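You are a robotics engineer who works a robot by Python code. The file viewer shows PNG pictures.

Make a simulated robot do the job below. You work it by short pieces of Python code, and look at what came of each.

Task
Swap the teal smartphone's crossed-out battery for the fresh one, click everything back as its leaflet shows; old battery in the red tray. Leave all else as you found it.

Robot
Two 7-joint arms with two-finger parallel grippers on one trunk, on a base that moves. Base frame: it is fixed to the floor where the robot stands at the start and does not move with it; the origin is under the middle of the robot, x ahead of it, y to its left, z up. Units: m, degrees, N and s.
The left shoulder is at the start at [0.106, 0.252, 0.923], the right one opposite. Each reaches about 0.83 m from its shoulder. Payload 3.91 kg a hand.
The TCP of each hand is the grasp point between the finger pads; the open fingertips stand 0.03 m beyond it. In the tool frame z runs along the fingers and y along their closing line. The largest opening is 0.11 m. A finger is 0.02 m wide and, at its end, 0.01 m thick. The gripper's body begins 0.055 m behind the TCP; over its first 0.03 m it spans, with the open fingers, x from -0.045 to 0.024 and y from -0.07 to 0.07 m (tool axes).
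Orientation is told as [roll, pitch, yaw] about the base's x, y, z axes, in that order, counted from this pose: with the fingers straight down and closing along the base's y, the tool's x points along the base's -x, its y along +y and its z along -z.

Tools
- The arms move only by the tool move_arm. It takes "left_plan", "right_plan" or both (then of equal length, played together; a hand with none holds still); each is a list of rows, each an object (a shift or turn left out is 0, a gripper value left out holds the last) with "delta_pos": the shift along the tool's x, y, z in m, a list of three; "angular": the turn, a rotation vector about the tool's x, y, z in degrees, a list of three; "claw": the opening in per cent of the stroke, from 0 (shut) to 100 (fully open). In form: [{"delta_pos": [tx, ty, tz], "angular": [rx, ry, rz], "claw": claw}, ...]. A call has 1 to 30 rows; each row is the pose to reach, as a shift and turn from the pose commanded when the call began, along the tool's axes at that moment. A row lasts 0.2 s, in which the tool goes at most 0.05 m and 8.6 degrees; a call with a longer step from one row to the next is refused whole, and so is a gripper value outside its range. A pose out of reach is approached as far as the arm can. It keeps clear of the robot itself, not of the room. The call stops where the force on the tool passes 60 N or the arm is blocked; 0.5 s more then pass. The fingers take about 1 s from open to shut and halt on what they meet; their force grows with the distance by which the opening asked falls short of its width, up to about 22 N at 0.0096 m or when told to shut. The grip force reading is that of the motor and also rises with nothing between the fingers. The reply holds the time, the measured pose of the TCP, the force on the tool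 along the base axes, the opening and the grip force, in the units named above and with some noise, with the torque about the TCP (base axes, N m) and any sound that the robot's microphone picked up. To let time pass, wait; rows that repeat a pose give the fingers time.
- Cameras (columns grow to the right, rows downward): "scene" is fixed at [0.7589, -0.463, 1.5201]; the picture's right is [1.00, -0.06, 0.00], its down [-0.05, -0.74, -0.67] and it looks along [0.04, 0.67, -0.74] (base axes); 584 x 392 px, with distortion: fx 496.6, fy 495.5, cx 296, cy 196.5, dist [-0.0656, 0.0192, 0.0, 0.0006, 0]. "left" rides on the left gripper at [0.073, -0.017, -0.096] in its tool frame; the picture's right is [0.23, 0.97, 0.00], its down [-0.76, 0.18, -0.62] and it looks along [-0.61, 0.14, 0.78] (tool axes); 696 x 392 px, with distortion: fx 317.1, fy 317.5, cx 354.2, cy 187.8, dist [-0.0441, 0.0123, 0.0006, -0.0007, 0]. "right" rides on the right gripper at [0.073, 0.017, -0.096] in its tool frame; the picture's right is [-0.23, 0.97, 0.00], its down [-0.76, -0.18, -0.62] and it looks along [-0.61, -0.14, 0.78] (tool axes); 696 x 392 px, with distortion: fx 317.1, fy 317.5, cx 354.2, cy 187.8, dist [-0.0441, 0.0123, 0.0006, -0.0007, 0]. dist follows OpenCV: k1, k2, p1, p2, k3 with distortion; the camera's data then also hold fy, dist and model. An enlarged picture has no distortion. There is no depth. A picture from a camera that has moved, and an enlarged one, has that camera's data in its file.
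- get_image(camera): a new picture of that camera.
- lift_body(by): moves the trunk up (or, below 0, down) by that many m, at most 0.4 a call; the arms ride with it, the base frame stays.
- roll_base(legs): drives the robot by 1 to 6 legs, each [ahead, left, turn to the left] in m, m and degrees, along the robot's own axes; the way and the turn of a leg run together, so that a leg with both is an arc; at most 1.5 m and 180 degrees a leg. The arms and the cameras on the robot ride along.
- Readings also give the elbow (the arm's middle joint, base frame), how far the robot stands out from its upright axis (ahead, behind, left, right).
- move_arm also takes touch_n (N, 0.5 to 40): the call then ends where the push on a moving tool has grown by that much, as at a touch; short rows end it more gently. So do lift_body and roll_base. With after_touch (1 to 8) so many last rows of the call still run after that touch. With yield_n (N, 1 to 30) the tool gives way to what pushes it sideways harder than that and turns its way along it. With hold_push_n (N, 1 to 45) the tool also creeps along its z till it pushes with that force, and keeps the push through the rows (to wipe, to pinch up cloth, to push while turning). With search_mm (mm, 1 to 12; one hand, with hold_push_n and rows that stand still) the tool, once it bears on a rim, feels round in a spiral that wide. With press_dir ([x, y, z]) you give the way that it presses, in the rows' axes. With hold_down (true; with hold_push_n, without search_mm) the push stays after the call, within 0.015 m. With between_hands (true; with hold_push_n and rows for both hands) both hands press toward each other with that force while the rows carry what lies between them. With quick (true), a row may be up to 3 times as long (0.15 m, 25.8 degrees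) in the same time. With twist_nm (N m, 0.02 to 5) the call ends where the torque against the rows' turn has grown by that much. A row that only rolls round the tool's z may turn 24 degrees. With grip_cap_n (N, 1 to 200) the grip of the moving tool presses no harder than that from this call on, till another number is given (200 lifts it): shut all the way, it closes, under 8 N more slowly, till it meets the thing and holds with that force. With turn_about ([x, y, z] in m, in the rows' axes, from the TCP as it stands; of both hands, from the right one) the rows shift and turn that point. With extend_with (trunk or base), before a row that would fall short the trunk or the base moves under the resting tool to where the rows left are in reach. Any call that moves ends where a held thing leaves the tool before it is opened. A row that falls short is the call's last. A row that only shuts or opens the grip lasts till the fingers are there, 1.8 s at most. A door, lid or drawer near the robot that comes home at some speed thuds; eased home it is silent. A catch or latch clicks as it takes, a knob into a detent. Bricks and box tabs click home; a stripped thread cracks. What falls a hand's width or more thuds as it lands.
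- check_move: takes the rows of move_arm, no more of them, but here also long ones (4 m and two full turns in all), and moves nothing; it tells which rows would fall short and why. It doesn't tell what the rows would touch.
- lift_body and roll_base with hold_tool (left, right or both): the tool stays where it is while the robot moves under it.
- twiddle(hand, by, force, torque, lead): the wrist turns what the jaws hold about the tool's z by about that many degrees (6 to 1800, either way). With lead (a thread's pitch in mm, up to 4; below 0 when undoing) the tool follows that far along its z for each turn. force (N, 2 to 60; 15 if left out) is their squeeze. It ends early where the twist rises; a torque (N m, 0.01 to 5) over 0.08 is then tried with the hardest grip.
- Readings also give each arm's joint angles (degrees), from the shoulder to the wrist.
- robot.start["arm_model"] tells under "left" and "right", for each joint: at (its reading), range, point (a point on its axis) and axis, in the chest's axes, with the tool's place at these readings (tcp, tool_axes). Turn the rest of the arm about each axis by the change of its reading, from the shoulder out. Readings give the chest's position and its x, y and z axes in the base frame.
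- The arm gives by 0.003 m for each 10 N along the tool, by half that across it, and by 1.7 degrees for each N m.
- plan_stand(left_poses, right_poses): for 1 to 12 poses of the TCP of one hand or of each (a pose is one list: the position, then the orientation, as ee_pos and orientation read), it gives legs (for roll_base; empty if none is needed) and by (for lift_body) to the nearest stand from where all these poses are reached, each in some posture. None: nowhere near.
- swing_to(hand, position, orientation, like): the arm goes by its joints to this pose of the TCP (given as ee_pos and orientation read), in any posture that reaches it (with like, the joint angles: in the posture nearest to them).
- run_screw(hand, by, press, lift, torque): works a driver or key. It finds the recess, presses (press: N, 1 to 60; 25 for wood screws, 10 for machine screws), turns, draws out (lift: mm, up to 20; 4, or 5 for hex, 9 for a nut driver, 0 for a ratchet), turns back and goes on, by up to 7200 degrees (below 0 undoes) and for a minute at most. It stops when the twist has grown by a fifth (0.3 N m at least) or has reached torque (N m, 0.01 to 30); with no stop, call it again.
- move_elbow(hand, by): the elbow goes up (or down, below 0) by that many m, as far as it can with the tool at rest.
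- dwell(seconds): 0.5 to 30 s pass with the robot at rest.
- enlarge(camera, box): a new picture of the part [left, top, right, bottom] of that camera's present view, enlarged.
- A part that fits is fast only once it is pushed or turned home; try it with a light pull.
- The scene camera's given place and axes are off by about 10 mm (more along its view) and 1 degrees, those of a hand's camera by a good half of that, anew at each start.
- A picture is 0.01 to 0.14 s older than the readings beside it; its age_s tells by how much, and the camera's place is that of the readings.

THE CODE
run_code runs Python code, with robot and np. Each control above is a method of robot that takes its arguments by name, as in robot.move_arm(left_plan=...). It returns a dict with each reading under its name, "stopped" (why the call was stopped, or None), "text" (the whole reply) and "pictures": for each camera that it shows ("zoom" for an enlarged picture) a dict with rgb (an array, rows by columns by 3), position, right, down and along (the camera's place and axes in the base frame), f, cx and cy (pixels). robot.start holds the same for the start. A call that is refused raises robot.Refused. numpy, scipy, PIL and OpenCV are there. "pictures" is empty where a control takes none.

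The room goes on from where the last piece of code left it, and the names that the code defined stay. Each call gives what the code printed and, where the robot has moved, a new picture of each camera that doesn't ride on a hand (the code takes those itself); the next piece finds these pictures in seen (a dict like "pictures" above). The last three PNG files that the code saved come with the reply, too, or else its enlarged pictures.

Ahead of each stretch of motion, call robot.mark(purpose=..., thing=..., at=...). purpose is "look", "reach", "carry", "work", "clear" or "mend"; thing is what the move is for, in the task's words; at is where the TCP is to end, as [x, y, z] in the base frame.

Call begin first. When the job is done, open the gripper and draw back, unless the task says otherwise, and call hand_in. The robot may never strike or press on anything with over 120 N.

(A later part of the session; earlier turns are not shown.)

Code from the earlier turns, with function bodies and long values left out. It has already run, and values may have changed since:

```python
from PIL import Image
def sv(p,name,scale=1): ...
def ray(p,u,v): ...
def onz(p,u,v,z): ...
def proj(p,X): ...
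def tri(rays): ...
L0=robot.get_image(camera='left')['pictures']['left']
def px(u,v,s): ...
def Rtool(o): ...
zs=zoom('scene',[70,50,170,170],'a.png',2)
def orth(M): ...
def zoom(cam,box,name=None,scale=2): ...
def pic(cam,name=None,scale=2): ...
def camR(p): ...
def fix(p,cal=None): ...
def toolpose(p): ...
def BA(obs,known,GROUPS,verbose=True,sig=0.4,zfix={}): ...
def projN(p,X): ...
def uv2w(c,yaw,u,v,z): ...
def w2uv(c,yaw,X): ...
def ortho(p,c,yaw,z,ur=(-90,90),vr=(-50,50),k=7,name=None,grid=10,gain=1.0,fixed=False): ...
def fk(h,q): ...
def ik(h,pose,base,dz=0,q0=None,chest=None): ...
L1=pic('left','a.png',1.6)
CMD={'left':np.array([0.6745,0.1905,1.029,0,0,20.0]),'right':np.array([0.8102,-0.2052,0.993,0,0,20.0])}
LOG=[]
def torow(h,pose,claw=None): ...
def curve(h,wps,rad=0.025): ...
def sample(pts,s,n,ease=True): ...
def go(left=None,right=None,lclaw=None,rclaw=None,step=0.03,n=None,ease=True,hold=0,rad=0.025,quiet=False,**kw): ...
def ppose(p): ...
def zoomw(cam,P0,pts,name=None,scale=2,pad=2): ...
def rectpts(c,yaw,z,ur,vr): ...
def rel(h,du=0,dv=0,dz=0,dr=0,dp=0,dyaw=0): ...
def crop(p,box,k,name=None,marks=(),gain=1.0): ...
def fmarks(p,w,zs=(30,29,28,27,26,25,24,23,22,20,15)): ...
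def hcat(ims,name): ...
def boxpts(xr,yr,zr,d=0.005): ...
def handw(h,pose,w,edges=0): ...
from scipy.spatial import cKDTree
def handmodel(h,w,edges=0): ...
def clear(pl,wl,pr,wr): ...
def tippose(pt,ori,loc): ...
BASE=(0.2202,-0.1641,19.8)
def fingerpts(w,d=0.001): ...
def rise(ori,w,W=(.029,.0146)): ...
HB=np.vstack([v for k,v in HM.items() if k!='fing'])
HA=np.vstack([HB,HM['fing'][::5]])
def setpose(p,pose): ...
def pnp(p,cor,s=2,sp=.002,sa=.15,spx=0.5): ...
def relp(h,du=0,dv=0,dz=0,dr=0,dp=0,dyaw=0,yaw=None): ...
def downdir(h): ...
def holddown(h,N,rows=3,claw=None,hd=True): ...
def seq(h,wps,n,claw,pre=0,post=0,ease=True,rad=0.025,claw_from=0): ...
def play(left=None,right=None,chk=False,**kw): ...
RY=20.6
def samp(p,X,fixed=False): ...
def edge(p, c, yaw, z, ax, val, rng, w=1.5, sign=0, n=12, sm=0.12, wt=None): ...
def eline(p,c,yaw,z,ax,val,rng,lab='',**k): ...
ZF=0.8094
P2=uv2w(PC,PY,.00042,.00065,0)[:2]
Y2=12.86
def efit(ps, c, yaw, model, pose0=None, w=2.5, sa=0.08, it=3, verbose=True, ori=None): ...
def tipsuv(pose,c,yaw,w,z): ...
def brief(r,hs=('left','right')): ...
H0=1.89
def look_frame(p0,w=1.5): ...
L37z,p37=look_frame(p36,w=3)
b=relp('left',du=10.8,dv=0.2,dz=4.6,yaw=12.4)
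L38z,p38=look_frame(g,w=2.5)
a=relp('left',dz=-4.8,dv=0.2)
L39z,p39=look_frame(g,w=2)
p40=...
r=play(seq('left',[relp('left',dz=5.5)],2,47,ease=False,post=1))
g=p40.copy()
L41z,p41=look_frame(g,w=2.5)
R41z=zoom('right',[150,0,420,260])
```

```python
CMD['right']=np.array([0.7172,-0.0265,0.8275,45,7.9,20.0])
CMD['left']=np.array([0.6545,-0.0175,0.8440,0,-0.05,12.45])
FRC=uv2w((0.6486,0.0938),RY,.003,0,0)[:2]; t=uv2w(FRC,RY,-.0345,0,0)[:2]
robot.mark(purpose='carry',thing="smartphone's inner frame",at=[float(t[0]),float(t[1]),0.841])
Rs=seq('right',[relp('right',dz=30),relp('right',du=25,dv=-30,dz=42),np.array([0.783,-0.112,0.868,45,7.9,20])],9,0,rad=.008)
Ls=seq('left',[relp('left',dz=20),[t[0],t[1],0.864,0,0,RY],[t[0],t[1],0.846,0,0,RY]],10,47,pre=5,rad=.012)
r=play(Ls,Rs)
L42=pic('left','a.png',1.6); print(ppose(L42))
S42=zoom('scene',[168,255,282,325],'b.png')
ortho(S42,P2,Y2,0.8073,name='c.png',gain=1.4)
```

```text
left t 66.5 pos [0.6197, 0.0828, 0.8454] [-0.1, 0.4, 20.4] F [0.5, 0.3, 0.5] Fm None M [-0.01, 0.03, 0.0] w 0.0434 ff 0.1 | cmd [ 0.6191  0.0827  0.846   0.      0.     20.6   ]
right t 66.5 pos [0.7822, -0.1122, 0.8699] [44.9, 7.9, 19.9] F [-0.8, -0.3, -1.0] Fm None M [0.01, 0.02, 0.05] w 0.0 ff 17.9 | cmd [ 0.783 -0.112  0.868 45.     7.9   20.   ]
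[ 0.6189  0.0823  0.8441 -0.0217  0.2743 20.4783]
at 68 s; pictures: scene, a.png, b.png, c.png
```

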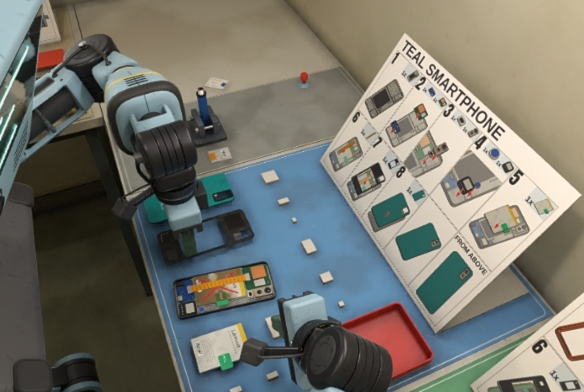

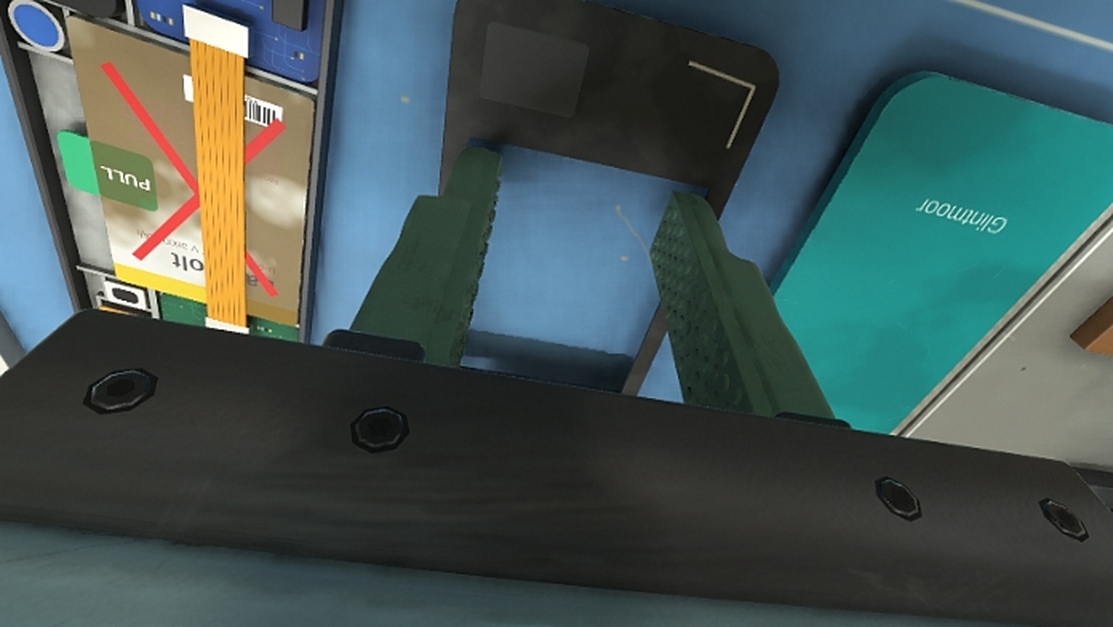

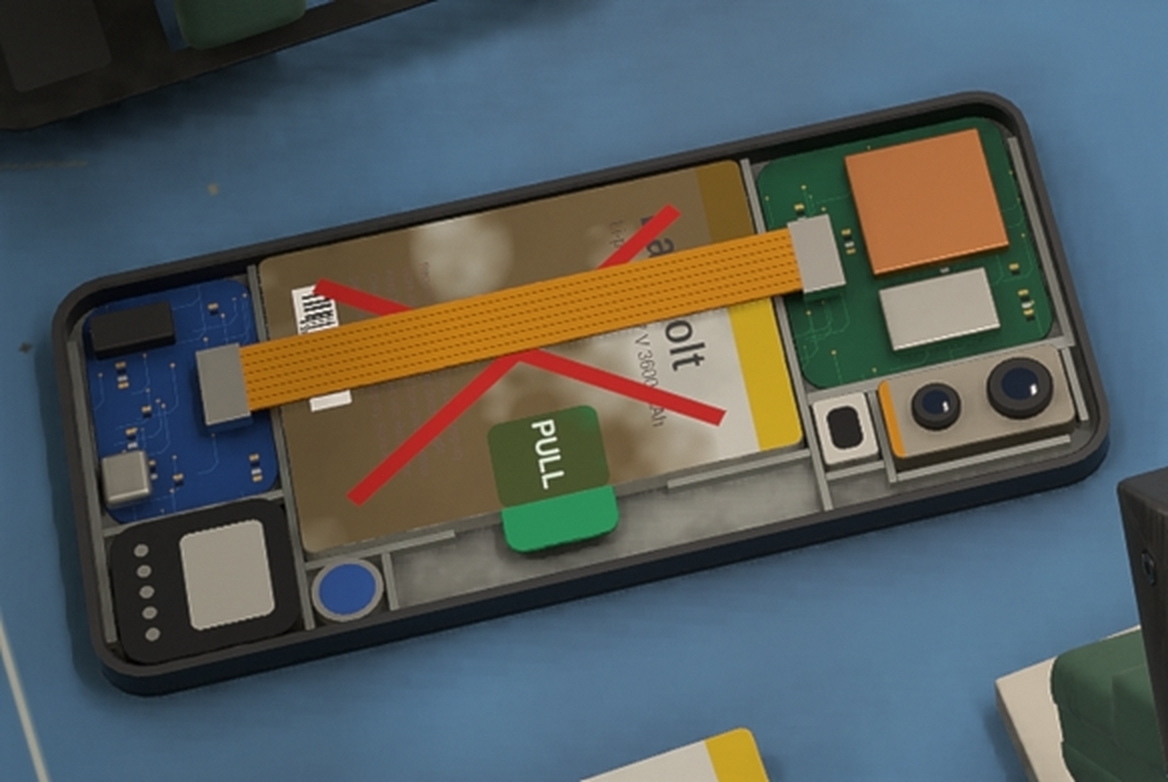

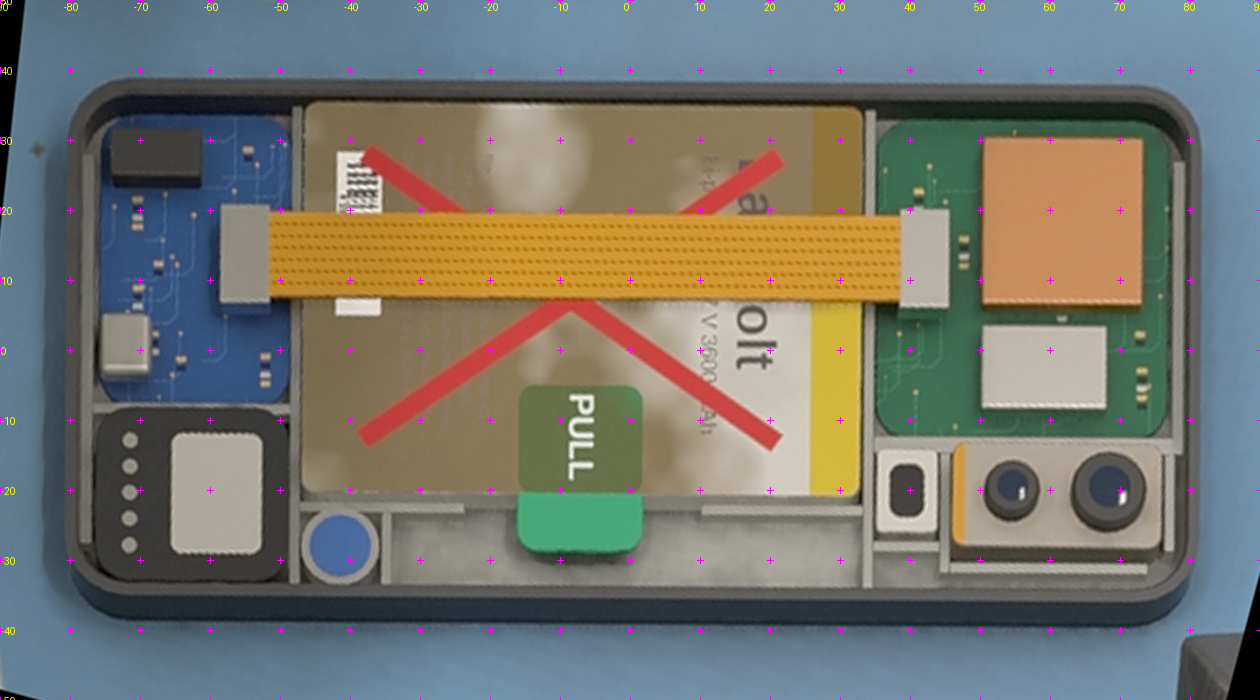

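```python
L42z=zoom('left',[255,0,500,235])
r=play(seq('left',[rel('left',dz=-8,dp=-0.2)],6,47,ease=False),touch_n=2)
L43z=zoom('left',[255,0,500,235]); FRGRIP=ppose(L43z); print(FRGRIP)
if r['stopped']:
    robot.mark(purpose='clear',thing="smartphone's inner frame",at=[float(x) for x in FRGRIP[:3]])
    r=play(seq('left',[rel('left')],1,33))
L44=pic('left'); La=zoom('left',[20,0,220,80],'a.png'); Lb=zoom('left',[30,140,210,220],'b.png'); Lc=zoom('left',[0,0,230,220]);Ld=zoom('left',[15,65,115,145],'c.png')
Sa=zoom('scene',[170,268,215,322]); Sb=zoom('scene',[228,258,278,305]); Sc=zoom('scene',[190,262,255,312])
```

```text
left t 72.3 pos [0.6193, 0.0835, 0.8403] [0.0, 0.1, 20.5] F [-0.5, 0.8, 0.2] Fm None M [0.03, -0.06, 0.05] w 0.0434 ff 0.0 | cmd [ 0.6193  0.0835  0.8403  0.      0.1    20.5   ]
right t 72.3 pos [0.7822, -0.1121, 0.8697] [44.9, 7.9, 19.9] F [-0.2, 1.4, 0.3] Fm None M [0.01, -0.03, 0.01] w 0.0 ff 17.7 | cmd [ 0.783 -0.112  0.868 45.     7.9   20.   ]
  >> ['stopped in row 6 (left hand): the force on the tool changed by as much as was asked; the commanded pose now li']
[ 0.62    0.0817  0.8405 -0.1591  0.1029 20.4462]
left t 74.3 pos [0.6184, 0.0832, 0.8402] [0.0, 0.2, 20.5] F [0.0, -0.3, 0.7] Fm [0.14, -0.3, 0.0] M [-0.01, -0.03, 0.02] w 0.0363 ff 0.2 | cmd [ 0.6193  0.0835  0.8403  0.      0.1    20.5   ]
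right t 74.3 pos [0.7822, -0.1121, 0.8698] [44.9, 7.9, 19.9] F [0.1, 1.3, 0.6] Fm [0.1, 0.02, -0.14] M [-0.02, -0.03, 0.01] w 0.0 ff 17.3 | cmd [ 0.783 -0.112  0.868 45.     7.9   20.   ]
at 74 s; pictures: scene, a.png, b.png, c.png
```

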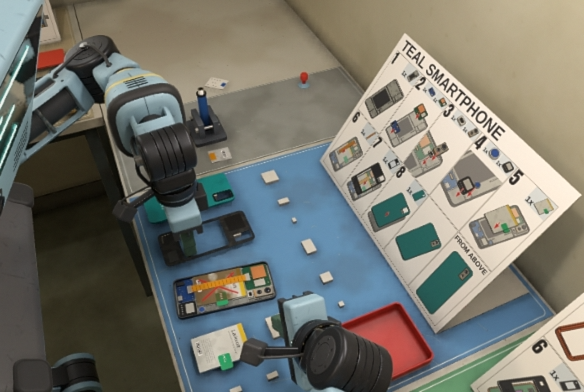

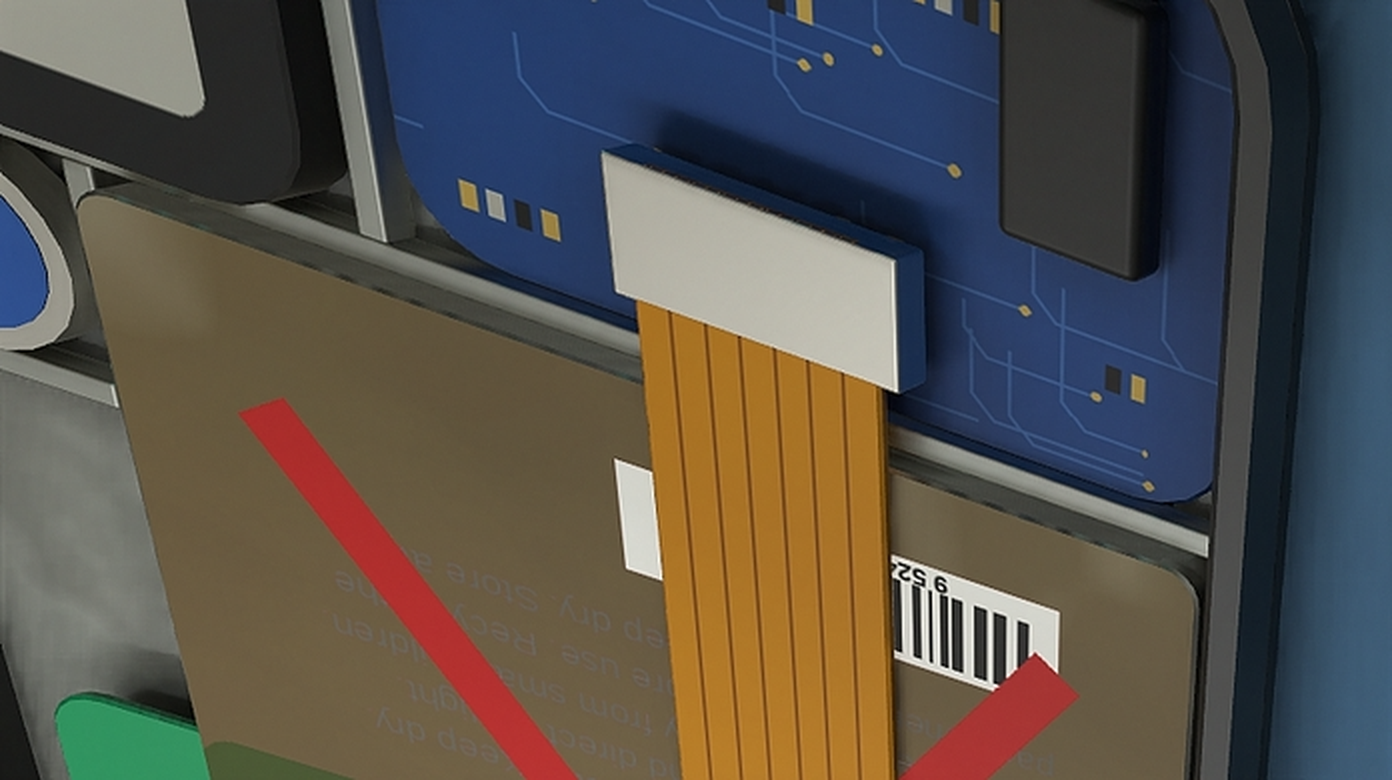

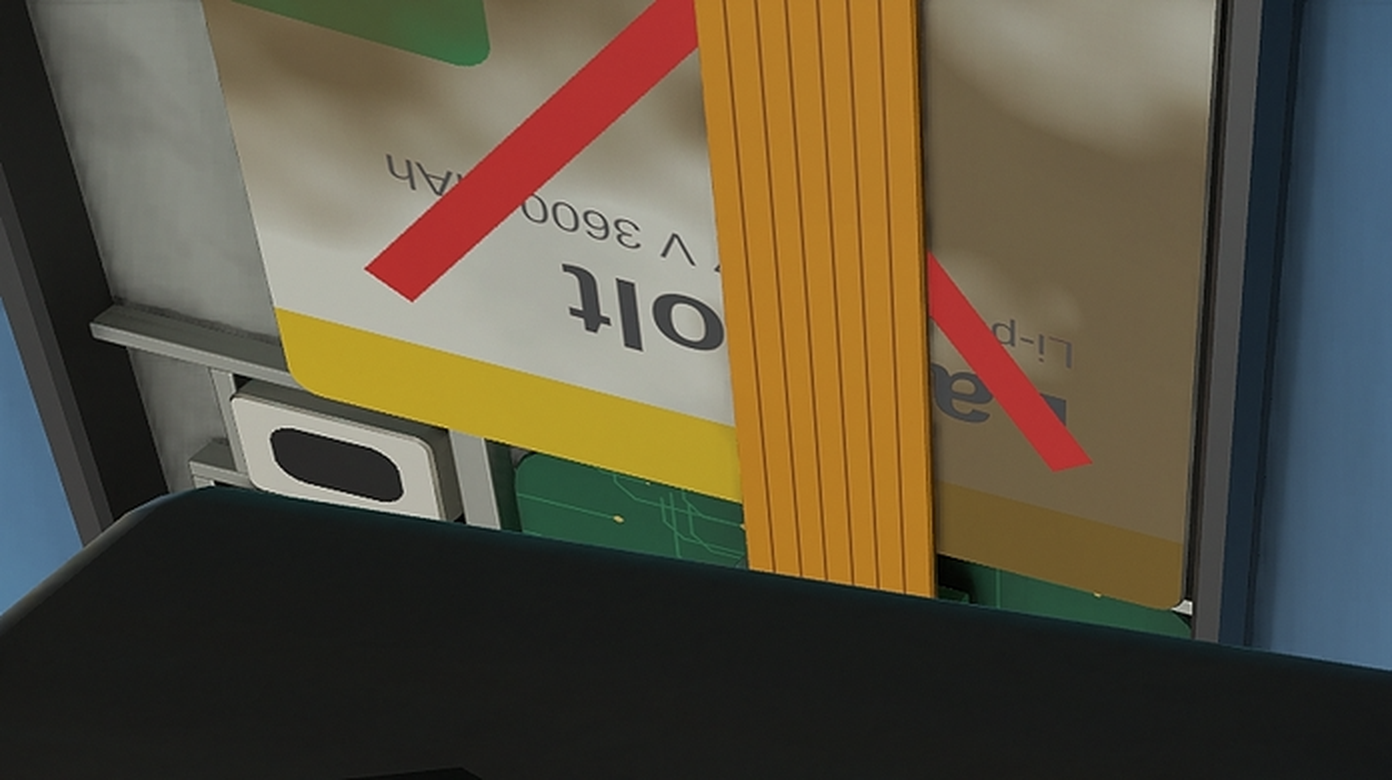

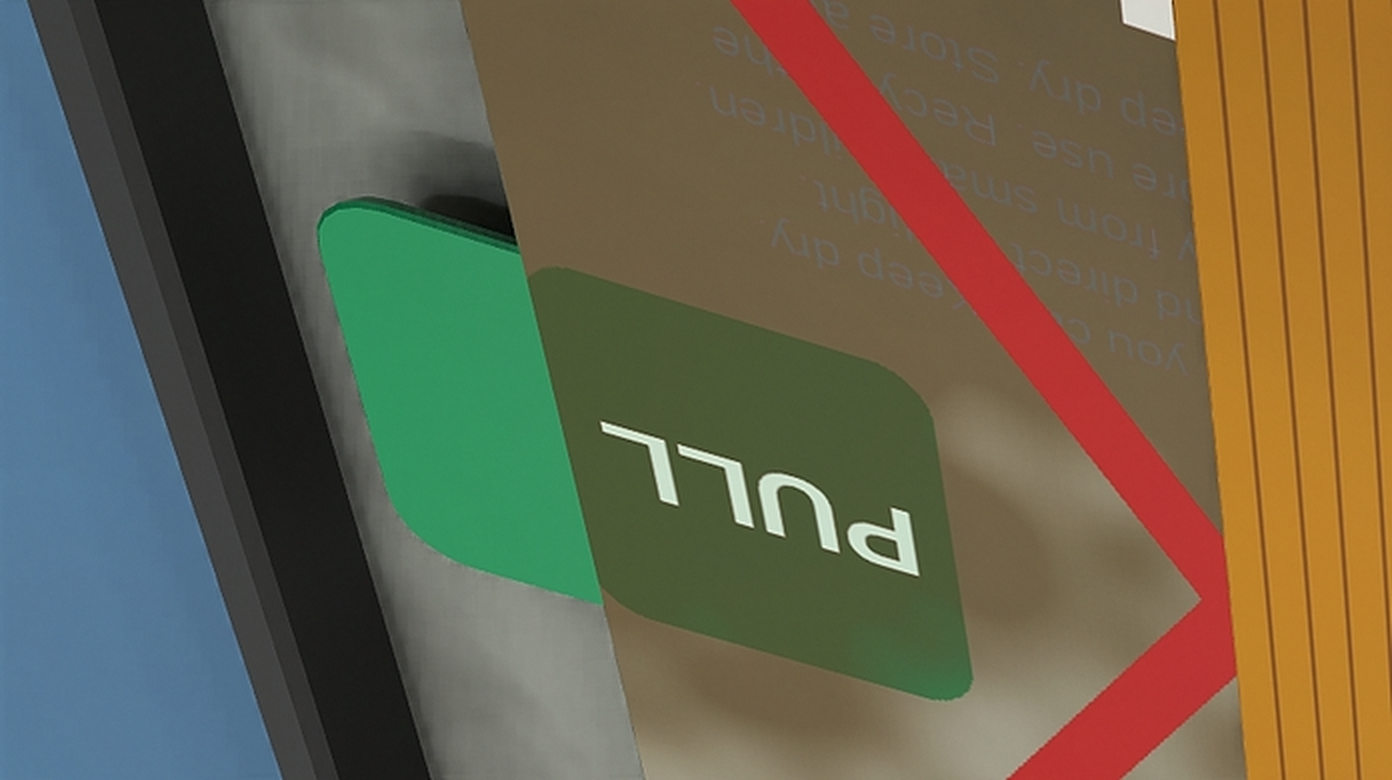

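```python
ZB=ZF-.00215; ZR=ZF-.0013
e=[eline(S42,P2,Y2,ZR,*a,w=0.9) for a in (('v',37.6,(-68,68)),('v',-35.9,(-68,68)),('u',-81,(-25,25)),('u',81.5,(-25,25)))]
Y3=Y2+np.mean([x[1] for x in e[:2]]); P3=uv2w(P2,Y2,(e[2][0]+e[3][0])/2000,(e[0][0]+e[1][0])/2000,0)[:2]; print(P3,Y3)
def vcat(ims,name):
    H=sum(i.height for i in ims);W=max(i.width for i in ims);o=Image.new('RGB',(W,H));y=0
    for i in ims:o.paste(i,(0,y));y+=i.height
    o.save(name)
sb=lambda u,v:onz(fix(S42),*px(u,v,2),ZB)
pl44=pnp(La,[(sb(347,494),283,398),(sb(358,505),238,413),(sb(318,279),1079,696),(sb(312,411),614,459),(sb(291,290),1059,611)],sa=.05)
pl44b=pnp(Lb,[(sb(721,426),412,302),(sb(726,411),412,302),(sb(679,213),1057,472),(sb(669,204),1093,463),(sb(760,452),274,307)][1:],sa=.05)
hcat([ortho(Sa,P3,Y3,ZB,ur=(-82,-30),vr=(-40,40),k=12,grid=5,gain=1.4),ortho(setpose(La,pl44),P3,Y3,ZB,ur=(-82,-30),vr=(-40,40),k=12,grid=5,gain=1.4)],'a.png')
hcat([ortho(Sb,P3,Y3,ZB,ur=(10,62),vr=(-40,40),k=12,grid=5,gain=1.4),ortho(setpose(Lb,pl44),P3,Y3,ZB,ur=(10,62),vr=(-40,40),k=12,grid=5,gain=1.4)],'b.png')
for p in (Sa,setpose(La,pl44)): print(w2uv(P3,Y3,fix(p)['position'])*1000,(fix(p)['position'][2]-ZB)*1000)
R44=pic('right'); Rb=zoom('right',[350,0,480,110],'c.png')
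```

```text
v=37.90 at 0  ang -0.36 sd 0.038 n12
 v=-35.86 at 0  ang -0.42 sd 0.022 n12
 u=-80.65 at -0  ang -0.33 sd 0.006 n11
 u=81.35 at -0  ang -0.34 sd 0.006 n11
[ 0.6882 -0.0098] 12.468643850232347
pnp d [ 1.09 -0.88 -2.14] [-0.03  0.01  0.06] res [ 0.2  2.1  0.1 -1.1 -0.4 -1.9 -1.3 -0.1  1.4  0.8]
pnp d [ 0.64 -0.5  -1.  ] [ 0.01 -0.   -0.02] res [ 1.5 -0.1  0.3 -1.  -0.7  1.2 -1.2 -0.2]
[ -19.1221 -438.7474] 709.7948923357975
[-104.0075   79.706 ] 120.95718919503595
at 74 s; pictures: a.png, b.png, c.png
```

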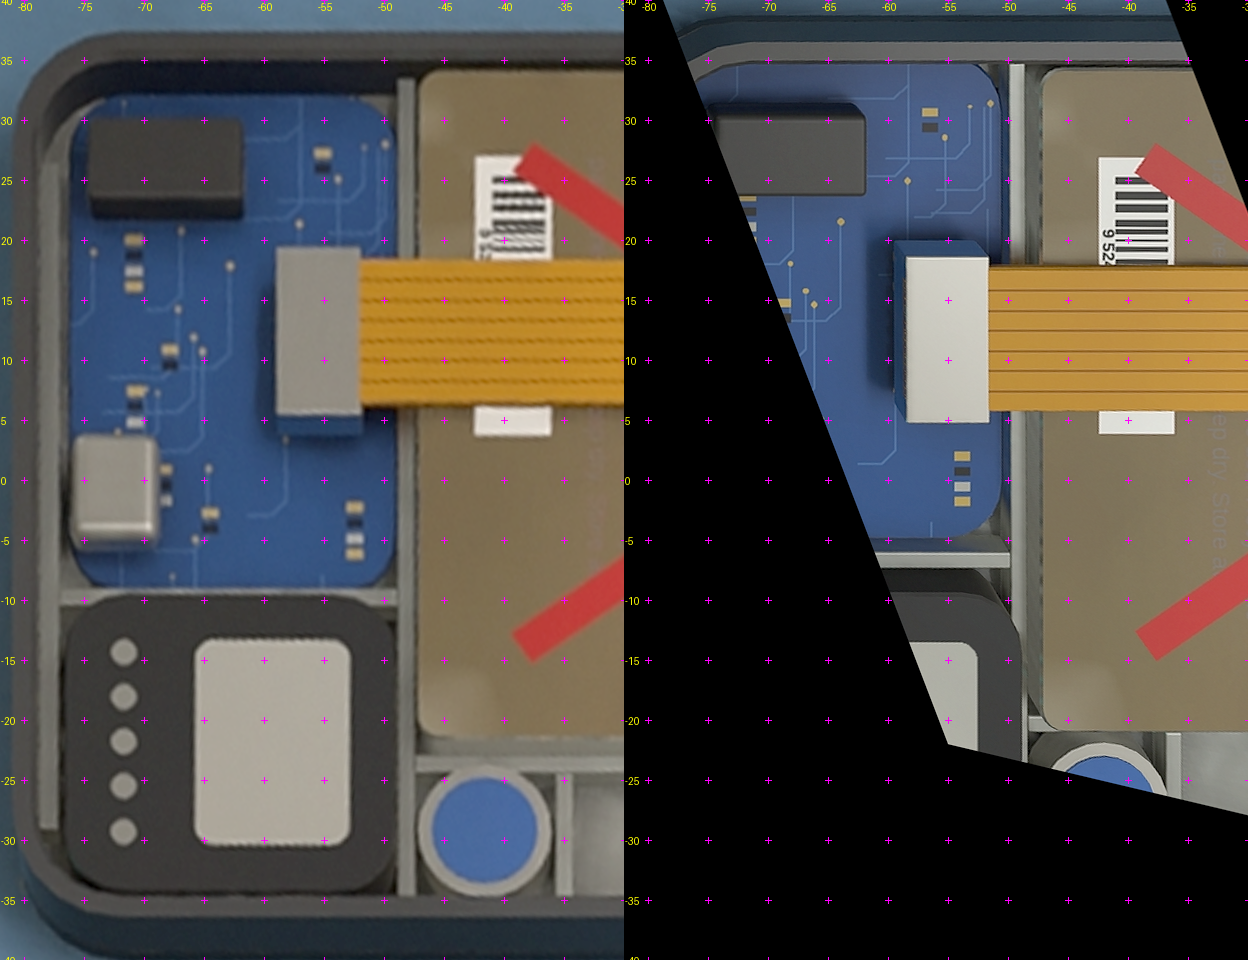

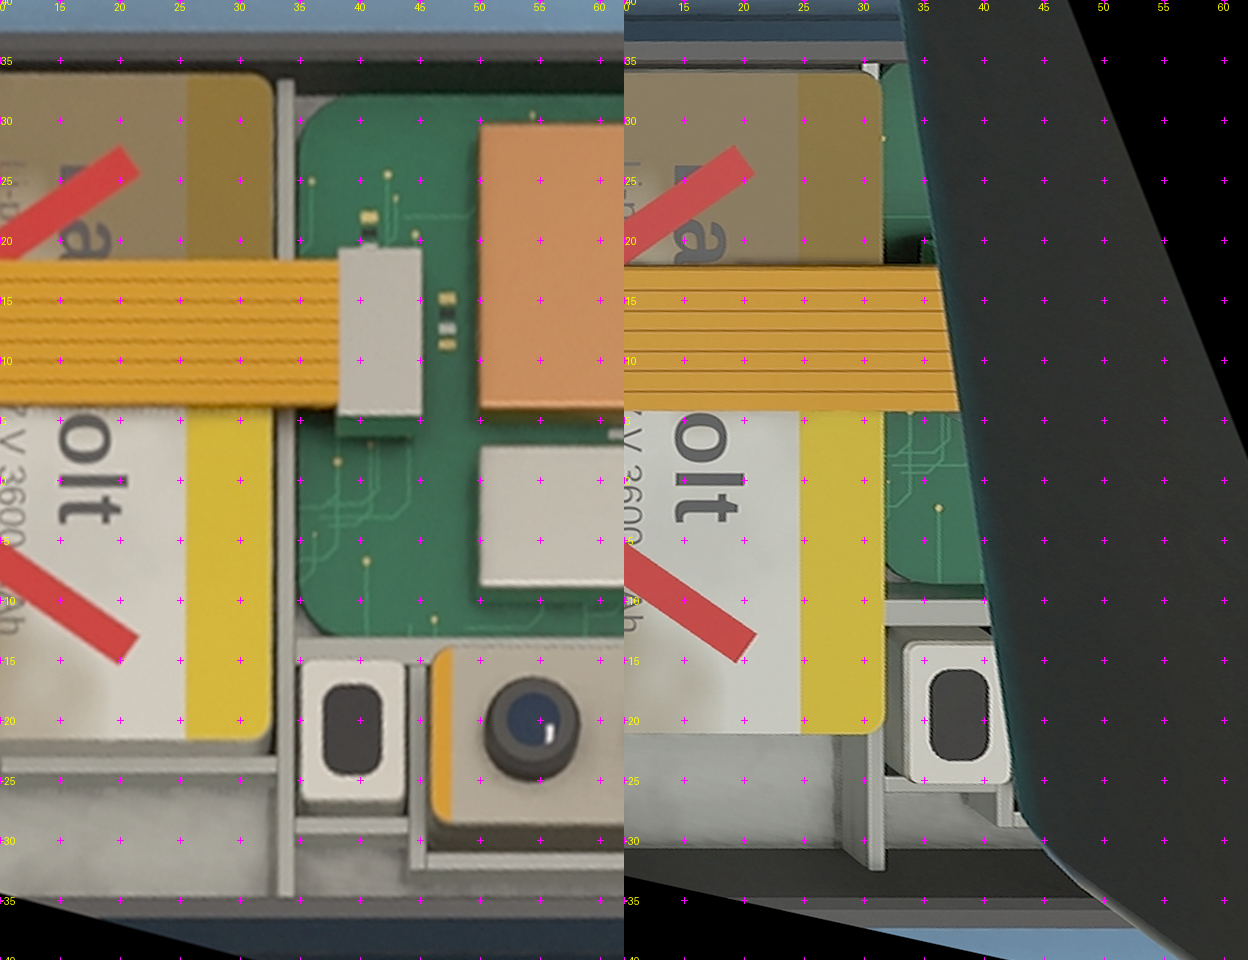

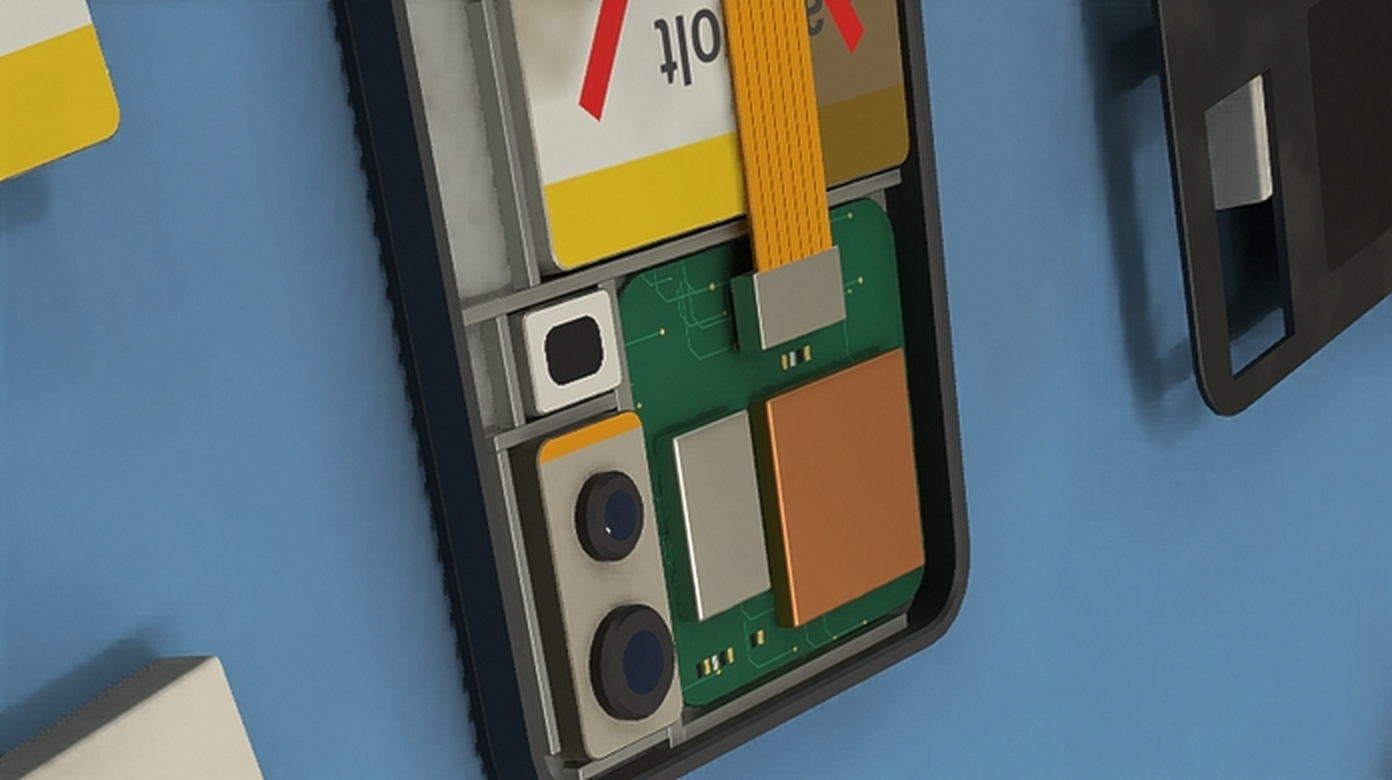

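```python
for n,o in {'barrel':[(zs,702,369,2),(L0,998,67,1.5)],'heater':[(zs,727,428,2),(L0,920,83,1.5)],'tip':[(zs,805,650,2),(L0,731,92,1.5)],'handle':[(zs,1110,260,2),(L1,960,262,1.6)]}.items(): print(n,tri([ray(fix(p),*px(u,v,s)) for p,u,v,s in o]))
YR=Y3+90
pF=np.r_[uv2w(P3,Y3,-.0069,.0122,ZB-.0016+.0319),0,0,YR]; pB=np.r_[uv2w(P3,Y3,-.0074,.004,ZB-.002+.0319),0,0,YR]
print(ik('right',pF,BASE,q0=[145,17,-90,100,105,-92,0]))
def lpose(u,v,z,ori): return tippose(uv2w(P3,Y3,u/1000,v/1000,z),ori,[-.0008,.0092,.031])
for u,v,o in [(-30,27,(-50,-8,0)),(-33,27,(-48,-10,8)),(-33,27,(-45,-15,10)),(20,27,(-50,15,-10)),(20,27,(-48,20,-20)),(20,27,(-45,25,-20)),(20,27,(-52,10,-20))]:
    p=lpose(u,v,ZB+.01*abs(np.sin(np.radians(o[1]))),[o[0],o[1],Y3+o[2]]); lo=min(x[:,2].min() for k,x in handw('left',p,0).items() if k!='fing')
    print('flex',u,v,o,clear(p,0,pF,.107)[:3],round(lo,3),ik('left',p,BASE,q0=[130,30,-80,105,-70,65,-90]))
for u,v,o in [(65,25,(-45,3,-5)),(65,25,(-48,5,-8)),(63,25,(-48,10,-10)),(61,25,(-45,20,-20))]:
    p=lpose(u,v,ZB-.0016+.01*abs(np.sin(np.radians(o[1]))),[o[0],o[1],Y3+o[2]]); lo=min(x[:,2].min() for k,x in handw('left',p,0).items() if k!='fing')
    print('bat',u,v,o,clear(p,0,pB,.083)[:3],round(lo,3),ik('left',p,BASE,q0=[130,30,-80,105,-70,65,-90]))
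print(LOG[-1]['left_elbow'],LOG[-1]['right_elbow'])
```

```text
barrel (array([0.4931, 0.4065, 0.8621]), [0.0, 0.0])
heater (array([0.509 , 0.3655, 0.8704]), [0.0, 0.0])
tip (array([0.5406, 0.2828, 0.8501]), [0.4, 0.4])
handle (array([0.6335, 0.3849, 0.9184]), [0.6, 0.6])
(array([145.,  14., -90.,  97., 105., -92.,   1.]), 0.0, 23, array([ 0.72, -0.3 ,  1.01]))
flex -30 27 (-50, -8, 0) (0, 'body', 'box') 0.824 (array([ 108.,   41.,  -58.,  121.,  -82.,   64., -117.]), 0.0, 23, array([0.41, 0.38, 0.84]))
flex -33 27 (-48, -10, 8) (7, 'body', 'body') 0.827 (array([ 115.,   43.,  -65.,  128.,  -91.,   59., -102.]), 0.0, 16, array([0.4 , 0.39, 0.87]))
flex -33 27 (-45, -15, 10) (2, 'body', 'body') 0.83 (array([117.,  43., -67., 131., -99.,  61., -96.]), 0.0, 13, array([0.41, 0.39, 0.88]))
flex 20 27 (-50, 15, -10) (9, 'fing', 'fing') 0.823 (array([ 117.,   28.,  -66.,   88.,  -57.,   82., -131.]), 0.0, 33, array([0.48, 0.33, 0.87]))
flex 20 27 (-48, 20, -20) (3, 'body', 'body') 0.824 (array([ 125.,   22.,  -76.,   75.,  -47.,   91., -141.]), 0.0, 24, array([0.5 , 0.31, 0.9 ]))
flex 20 27 (-45, 25, -20) (1, 'fing', 'fing') 0.827 (array([ 130.,   19.,  -83.,   71.,  -42.,   93., -141.]), 0.0, 22, array([0.51, 0.29, 0.93]))
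flex 20 27 (-52, 10, -20) (9, 'body', 'body') 0.821 (array([ 116.,   25.,  -63.,   83.,  -57.,   88., -142.]), 0.0, 27, array([0.49, 0.32, 0.86]))
bat 65 25 (-45, 3, -5) (6, 'fing', 'fing') 0.833 (array([ 118.,   26.,  -64.,   87.,  -70.,   79., -132.]), 0.0, 36, array([0.48, 0.33, 0.87]))
bat 65 25 (-48, 5, -8) (6, 'fing', 'fing') 0.827 (array([ 116.,   25.,  -61.,   83.,  -67.,   82., -136.]), 0.0, 33, array([0.49, 0.32, 0.86]))
bat 63 25 (-48, 10, -10) (4, 'fing', 'fing') 0.826 (array([ 119.,   23.,  -65.,   78.,  -61.,   84., -137.]), 0.0, 31, array([0.5 , 0.31, 0.87]))
bat 61 25 (-45, 20, -20) (3, 'fing', 'fing') 0.827 (array([ 129.,   14.,  -81.,   60.,  -46.,   96., -148.]), 0.0, 19, array([0.53, 0.27, 0.92]))
[0.4601, 0.3434, 0.9972] [0.7106, -0.4975, 0.927]
at 74 s; pictures: none, as the robot has not moved
```

```python
print(ik('left',pF,BASE,q0=[145,10,-90,94,-75,91,-14]))
def rpose(u,v,z,ori): return tippose(uv2w(P3,Y3,u/1000,v/1000,z),ori,[-.0008,-.0092,.031])
for u,v,z,o in [(61,-22,3,(45,3,5)),(61,-22,3,(45,8,7)),(61,-24,3,(45,15,15)),(61,-24,3,(40,20,20)),(-64,-24,0,(45,0,0)),(-64,-26,0,(45,-8,-5)),(-64,-26,0,(42,-12,-10)),(-64,-26,0,(38,-15,-15))]:
    p=rpose(u,v,ZB+z/1000+.01*abs(np.sin(np.radians(o[1]))),[o[0],o[1],Y3+o[2]]); lo=min(x[:,2].min() for k,x in handw('right',p,0).items() if k!='fing')
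    print(u,v,o,clear(pF,.107,p,0)[:3],clear(pB,.083,p,0)[:3],clear(pB+[0,0,.02,0,0,0],.083,p,0)[:3],round(lo,3),ik('right',p,BASE,q0=[130,40,-80,100,115,-61,60]))
B2=(0.27,-0.19,10)
for p in ([0.915,-0.118,0.84,0,0,110],[0.915,-0.118,0.875,0,0,110],[0.688,-0.115,0.84,0,0,108],pF,[0.619,0.083,0.84,0,0,20],[0.645,0.1,0.87,0,0,110],[0.612,0.19,0.87,0,0,20],[0.654,-0.017,0.84,0,0,12]): print(p,ik('left',p,B2,q0=[145,10,-90,94,-75,91,-50]))
```

```text
(array([146.,  14., -90.,  97., -75.,  91., -14.]), 0.0, 24, array([0.52, 0.26, 1.01]))
61 -22 (45, 3, 5) (4, 'cam', 'cam') (1, 'cam', 'cam') (7, 'fing', 'fing') 0.837 (array([116.,  37., -62., 102., 104., -71.,  65.]), 0.0, 42, array([ 0.73, -0.44,  0.87]))
61 -22 (45, 8, 7) (1, 'cam', 'cam') (1, 'cam', 'cam') (4, 'cam', 'cam') 0.836 (array([116.,  35., -62.,  97., 109., -75.,  63.]), 0.0, 40, array([ 0.73, -0.43,  0.87]))
61 -24 (45, 15, 15) (2, 'cam', 'cam') (1, 'cam', 'cam') (6, 'cam', 'cam') 0.834 (array([119.,  31., -65.,  86., 119., -83.,  54.]), 0.0, 32, array([ 0.74, -0.4 ,  0.88]))
61 -24 (40, 20, 20) (9, 'cam', 'cam') (6, 'fing', 'fing') (6, 'cam', 'cam') 0.839 (array([126.,  26., -74.,  76., 126., -90.,  49.]), 0.0, 25, array([ 0.74, -0.37,  0.91]))
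-64 -24 (45, 0, 0) (13, 'fing', 'fing') (5, 'fing', 'fing') (8, 'fing', 'fing') 0.835 (array([115.,  44., -64., 133.,  90., -64.,  94.]), 0.0, 11, array([ 0.72, -0.48,  0.87]))
-64 -26 (45, -8, -5) (15, 'fing', 'fing') (8, 'fing', 'fing') (8, 'fing', 'fing') 0.833 (array([116.,  44., -64., 139.,  77., -66., 104.]), 0.0, 5, array([ 0.72, -0.48,  0.87]))
-64 -26 (42, -12, -10) (13, 'fing', 'fing') (7, 'fing', 'fing') (8, 'fing', 'fing') 0.836 (array([120.,  41., -68., 142.,  70., -72., 114.]), 0.0, 2, array([ 0.72, -0.46,  0.89]))
-64 -26 (38, -15, -15) (11, 'fing', 'fing') (6, 'fing', 'fing') (8, 'fing', 'fing') 0.841 (array([127.,  37., -73., 143.,  67., -79., 124.]), 0.0, 1, array([ 0.73, -0.43,  0.92]))
[0.915, -0.118, 0.84, 0, 0, 110] (array([144., -10., -98.,  39., -73.,  94., -32.]), 0.0, 13, array([0.66, 0.05, 1.  ]))
[0.915, -0.118, 0.875, 0, 0, 110] (array([147., -12., -99.,  33., -71.,  98., -35.]), 0.0, 11, array([0.65, 0.03, 1.01]))
[0.688, -0.115, 0.84, 0, 0, 108] (array([146.,  15., -87., 110., -73.,  91.,  13.]), 0.0, 24, array([0.63, 0.19, 1.01]))
[  0.6788   0.0006   0.8376   0.       0.     102.4686] (array([146.,  35., -88., 121., -73.,  93.,  -2.]), 0.0, 22, array([0.58, 0.29, 1.  ]))
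[0.619, 0.083, 0.84, 0, 0, 20] (array([146.,  54., -85., 134., -71.,  96., -89.]), 0.0, 10, array([0.49, 0.36, 0.99]))
[0.645, 0.1, 0.87, 0, 0, 110] (array([149.,  54., -85., 126., -68.,  99.,  -5.]), 0.0, 16, array([0.49, 0.36, 1.  ]))
[0.612, 0.19, 0.87, 0, 0, 20] (array([ 149.,   71.,  -84.,  129.,  -69.,  105., -110.]), 0.0, 10, array([0.4 , 0.4 , 0.97]))
[0.654, -0.017, 0.84, 0, 0, 12] (array([146.,  34., -86., 124., -72.,  93., -86.]), 0.0, 20, array([0.58, 0.28, 1.01]))
at 74 s; pictures: none, as the robot has not moved
```

```python
pB=np.r_[uv2w(P3,Y3,-.0074,.009,ZB-.002+.0319),0,0,YR]
TL=cKDTree(np.vstack(list(handw('left',pF,.107).values())+list(handw('left',pB,.083).values())+list(handw('left',pB+[0,0,.015,0,0,0],.083).values())))
for nm,(u,v,z) in {'speaker':(-70,-28,0),'lens':(68,-22,3)}.items():
    res=[]
    for dy in range(-20,111,10):
      for roll in range(10,51,5):
        for pitch in range(-45,31,5):
            ori=[roll,pitch,Y3+dy]; R=Rtool(ori)
            if R[2,2]>-0.6: continue
            p=tippose(uv2w(P3,Y3,u/1000,v/1000,ZB+z/1000),ori,[.0092 if (pitch<0 or (pitch==0 and nm=='speaker')) else -.0105,-.0092,.031])[:3]
            if nm=='speaker' and pitch>0: p=p+uv2w((0,0),Y3,.012,0,0)
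            lo=(HB@R[2]).min()+p[2]
            if lo<0.832: continue
            d=TL.query(HA[::2]@R.T+p,distance_upper_bound=.04)[0].min(); res.append((d,lo,ori,p))
    res.sort(key=lambda x:-x[0])
    sel=res[:12:3]+[x for x in res if x[2][2]-Y3<35][:12:2]
    for d,lo,ori,p in sel: print(nm,round(d*1000),round(lo,3),np.round(ori),ik('right',np.r_[p,ori],BASE,q0=[130,40,-80,100,115,-61,60]))
```

```text
speaker 21 0.834 [ 20. -45.  92.] (array([108.,  43., -57., 126., 104., -68.,  -2.]), 0.0, 18, array([ 0.71, -0.48,  0.84]))
speaker 19 0.834 [ 20. -45.  82.] (array([110.,  45., -60., 132.,  96., -63.,  12.]), 0.0, 12, array([ 0.71, -0.49,  0.85]))
speaker 18 0.842 [ 25. -40.  82.] (array([112.,  42., -60., 127., 103., -68.,   9.]), 0.0, 17, array([ 0.72, -0.47,  0.86]))
speaker 18 0.847 [ 15. -40.  82.] (array([117.,  43., -65., 133.,  92., -66.,  20.]), 0.0, 11, array([ 0.72, -0.47,  0.88]))
speaker 18 0.835 [45.  0. -8.] (array([112.,  42., -60., 141.,  71., -73., 123.]), 0.0, 3, array([ 0.72, -0.47,  0.86]))
speaker 17 0.835 [45.  0.  2.] (array([115.,  45., -63., 137.,  81., -66., 109.]), 0.0, 7, array([ 0.71, -0.48,  0.87]))
speaker 17 0.834 [45. -5. -8.] (array([114.,  41., -62., 143.,  67., -75., 124.]), 0.0, 1, array([ 0.72, -0.46,  0.86]))
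speaker 17 0.836 [ 40. -20.   2.] (array([119.,  38., -66., 144.,  63., -81., 113.]), 2.6, 0, array([ 0.73, -0.44,  0.88]))
speaker 17 0.84 [ 40. -10.   2.] (array([122.,  41., -68., 140.,  74., -72., 113.]), 0.0, 4, array([ 0.73, -0.46,  0.9 ]))
speaker 17 0.833 [ 40. -25.   2.] (array([114.,  33., -62., 144.,  59., -88., 110.]), 12.4, 0, array([ 0.73, -0.42,  0.86]))
lens 25 0.838 [ 45.   0. 112.] (array([ 150.,   -6., -138.,   41.,  164., -115.,  -58.]), 15.5, 0, array([ 0.69, -0.21,  1.02]))
lens 24 0.838 [ 45.   0. 102.] (array([ 148.,   -3., -132.,   39.,  164., -115.,  -48.]), 1.9, 0, array([ 0.7 , -0.22,  1.  ]))
lens 23 0.846 [ 40.   0. 122.] (array([ 152.,  -11., -145.,   39.,  164., -115.,  -70.]), 6.6, 0, array([ 0.67, -0.19,  1.02]))
lens 22 0.838 [45.  0. 82.] (array([ 137.,   14.,  -95.,   55.,  141., -106.,  -15.]), 0.0, 9, array([ 0.73, -0.3 ,  0.96]))
lens 16 0.838 [45.  0. 42.] (array([120.,  31., -67.,  87., 119., -83.,  34.]), 0.0, 32, array([ 0.74, -0.41,  0.89]))
lens 16 0.835 [45. 10. 42.] (array([124.,  28., -71.,  79., 125., -88.,  36.]), 0.0, 27, array([ 0.74, -0.38,  0.9 ]))
lens 15 0.837 [45. -5. 32.] (array([117.,  33., -63.,  93., 109., -76.,  42.]), 0.0, 39, array([ 0.73, -0.42,  0.87]))
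lens 15 0.834 [45. 15. 42.] (array([125.,  26., -74.,  75., 128., -91.,  37.]), 0.0, 24, array([ 0.74, -0.37,  0.91]))
lens 14 0.843 [ 40. -10.  32.] (array([120.,  34., -66.,  97., 105., -73.,  44.]), 0.0, 42, array([ 0.73, -0.42,  0.89]))
lens 13 0.837 [45. -5. 42.] (array([120.,  30., -66.,  86., 116., -81.,  30.]), 0.0, 34, array([ 0.74, -0.4 ,  0.88]))
at 74 s; pictures: none, as the robot has not moved
```

```python
for a in (('u',25.5,(-20,3)),('u',32.5,(-18,3)),('u',-47.2,(-7,3)),('v',-21.4,(4,23)),('v',34.1,(-42,28)),('u',-16,(-19,-9)),('u',1.6,(-19,-9)),('v',-6.2,(-13,-2))): eline(S42,P3,Y3,ZB,*a,w=0.7)
for a in (('u',-58.9,(7,17)),('u',-52,(7,17)),('u',38.2,(7,17)),('u',45.1,(7,17)),('v',18,(-30,0))): eline(S42,P3,Y3,ZB+.00065,*a,w=0.7)
tl=np.r_[uv2w(P3,Y3,-.0069,.0112,ZB+.006+.0319),0,0,YR]
pr=tippose(uv2w(P3,Y3,.0705,-.021,ZB+.003),[45,0,Y3+28],[-.0105,-.0092,.031]); pre=pr+[0,0,.008,0,0,0]
print(clear(pF,.107,pr,0),clear(pB,.083,pr,0),clear(tl,.107,pre,0),clear(pF+[0,0,.025,0,0,0],.104,pr,0))
Ls=seq('left',[rel('left',dz=22),tl+[0,0,.018,0,0,0],tl],16,97,rad=.015,claw_from=3)
Rs=seq('right',[pre+[0.005,-0.012,.012,0,0,0],pre],8,0,pre=12,rad=.012)
play(Ls[11:],Rs[11:],chk=True)
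```

```text
u=25.41 at -8  ang -0.16 sd 0.003 n12
 u=32.54 at -8  ang -0.12 sd 0.017 n12
 u=-47.61 at -2  ang -0.08 sd 0.049 n12
 v=-21.60 at 14  ang 0.42 sd 0.064 n12
 v=34.13 at -7  ang -0.18 sd 0.007 n12
 u=-16.25 at -14  ang -0.14 sd 0.027 n12
 u=1.45 at -14  ang -0.26 sd 0.016 n12
 v=-6.02 at -8  ang -0.23 sd 0.017 n12
 u=-58.98 at 12  ang -0.23 sd 0.019 n11
 u=-52.03 at 12  ang 0.19 sd 0.013 n11
 u=38.11 at 12  ang 0.02 sd 0.026 n12
 u=45.01 at 12  ang 0.15 sd 0.018 n12
 v=18.02 at -15  ang -0.07 sd 0.030 n12
(13, 'fing', 'fing', 37) (14, 'fing', 'fing', 37) (12, 'fing', 'fing', 45) (17, 'fing', 'fing', 37)
[(76, 'cam', 'body', 63), (61, 'cam', 'body', 63), (47, 'cam', 'body', 62), (33, 'cam', 'body', 61), (23, 'cam', 'body', 60), (21, 'cam', 'body', 59), (21, 'cam', 'body', 58), (19, 'fing', 'fing', 52), (11, 'fing', 'fing', 45)]
at 74 s; pictures: none, as the robot has not moved
```

```python
robot.mark(purpose='reach',thing="smartphone's flex cable",at=[float(x) for x in pF[:3]])
r=play(Ls,Rs); print(r['left_elbow'],r['right_elbow'])
L45=pic('left','a.png'); R45=pic('right','b.png'); print(ppose(L45),ppose(R45))
L45z=zoom('left',[210,0,520,240])
ortho(L45z,P3,Y3,ZB,name='c.png',gain=1.4)
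```

```text
left t 78.8 pos [0.6781, -0.0017, 0.8452] [-0.2, -0.2, 102.3] F [-0.2, -0.3, 0.7] Fm None M [-0.04, 0.0, -0.01] w 0.1069 ff 0.1 | cmd [  0.679   -0.0004   0.8452   0.       0.     102.4686]
right t 78.8 pos [0.7632, -0.0322, 0.8504] [45.0, 0.0, 40.3] F [0.3, 1.4, 0.1] Fm None M [0.0, -0.02, -0.02] w 0.0 ff 17.4 | cmd [ 0.7636 -0.0336  0.8467 45.      0.     40.4686]
[0.5127, 0.2549, 1.0345] [0.7348, -0.4144, 0.9151]
[  0.6782  -0.0021   0.8464  -0.0928  -0.0974 102.5502] [ 0.7631 -0.0336  0.85   44.9878  0.0791 40.1162]
at 79 s; pictures: scene, a.png, b.png, c.png
```

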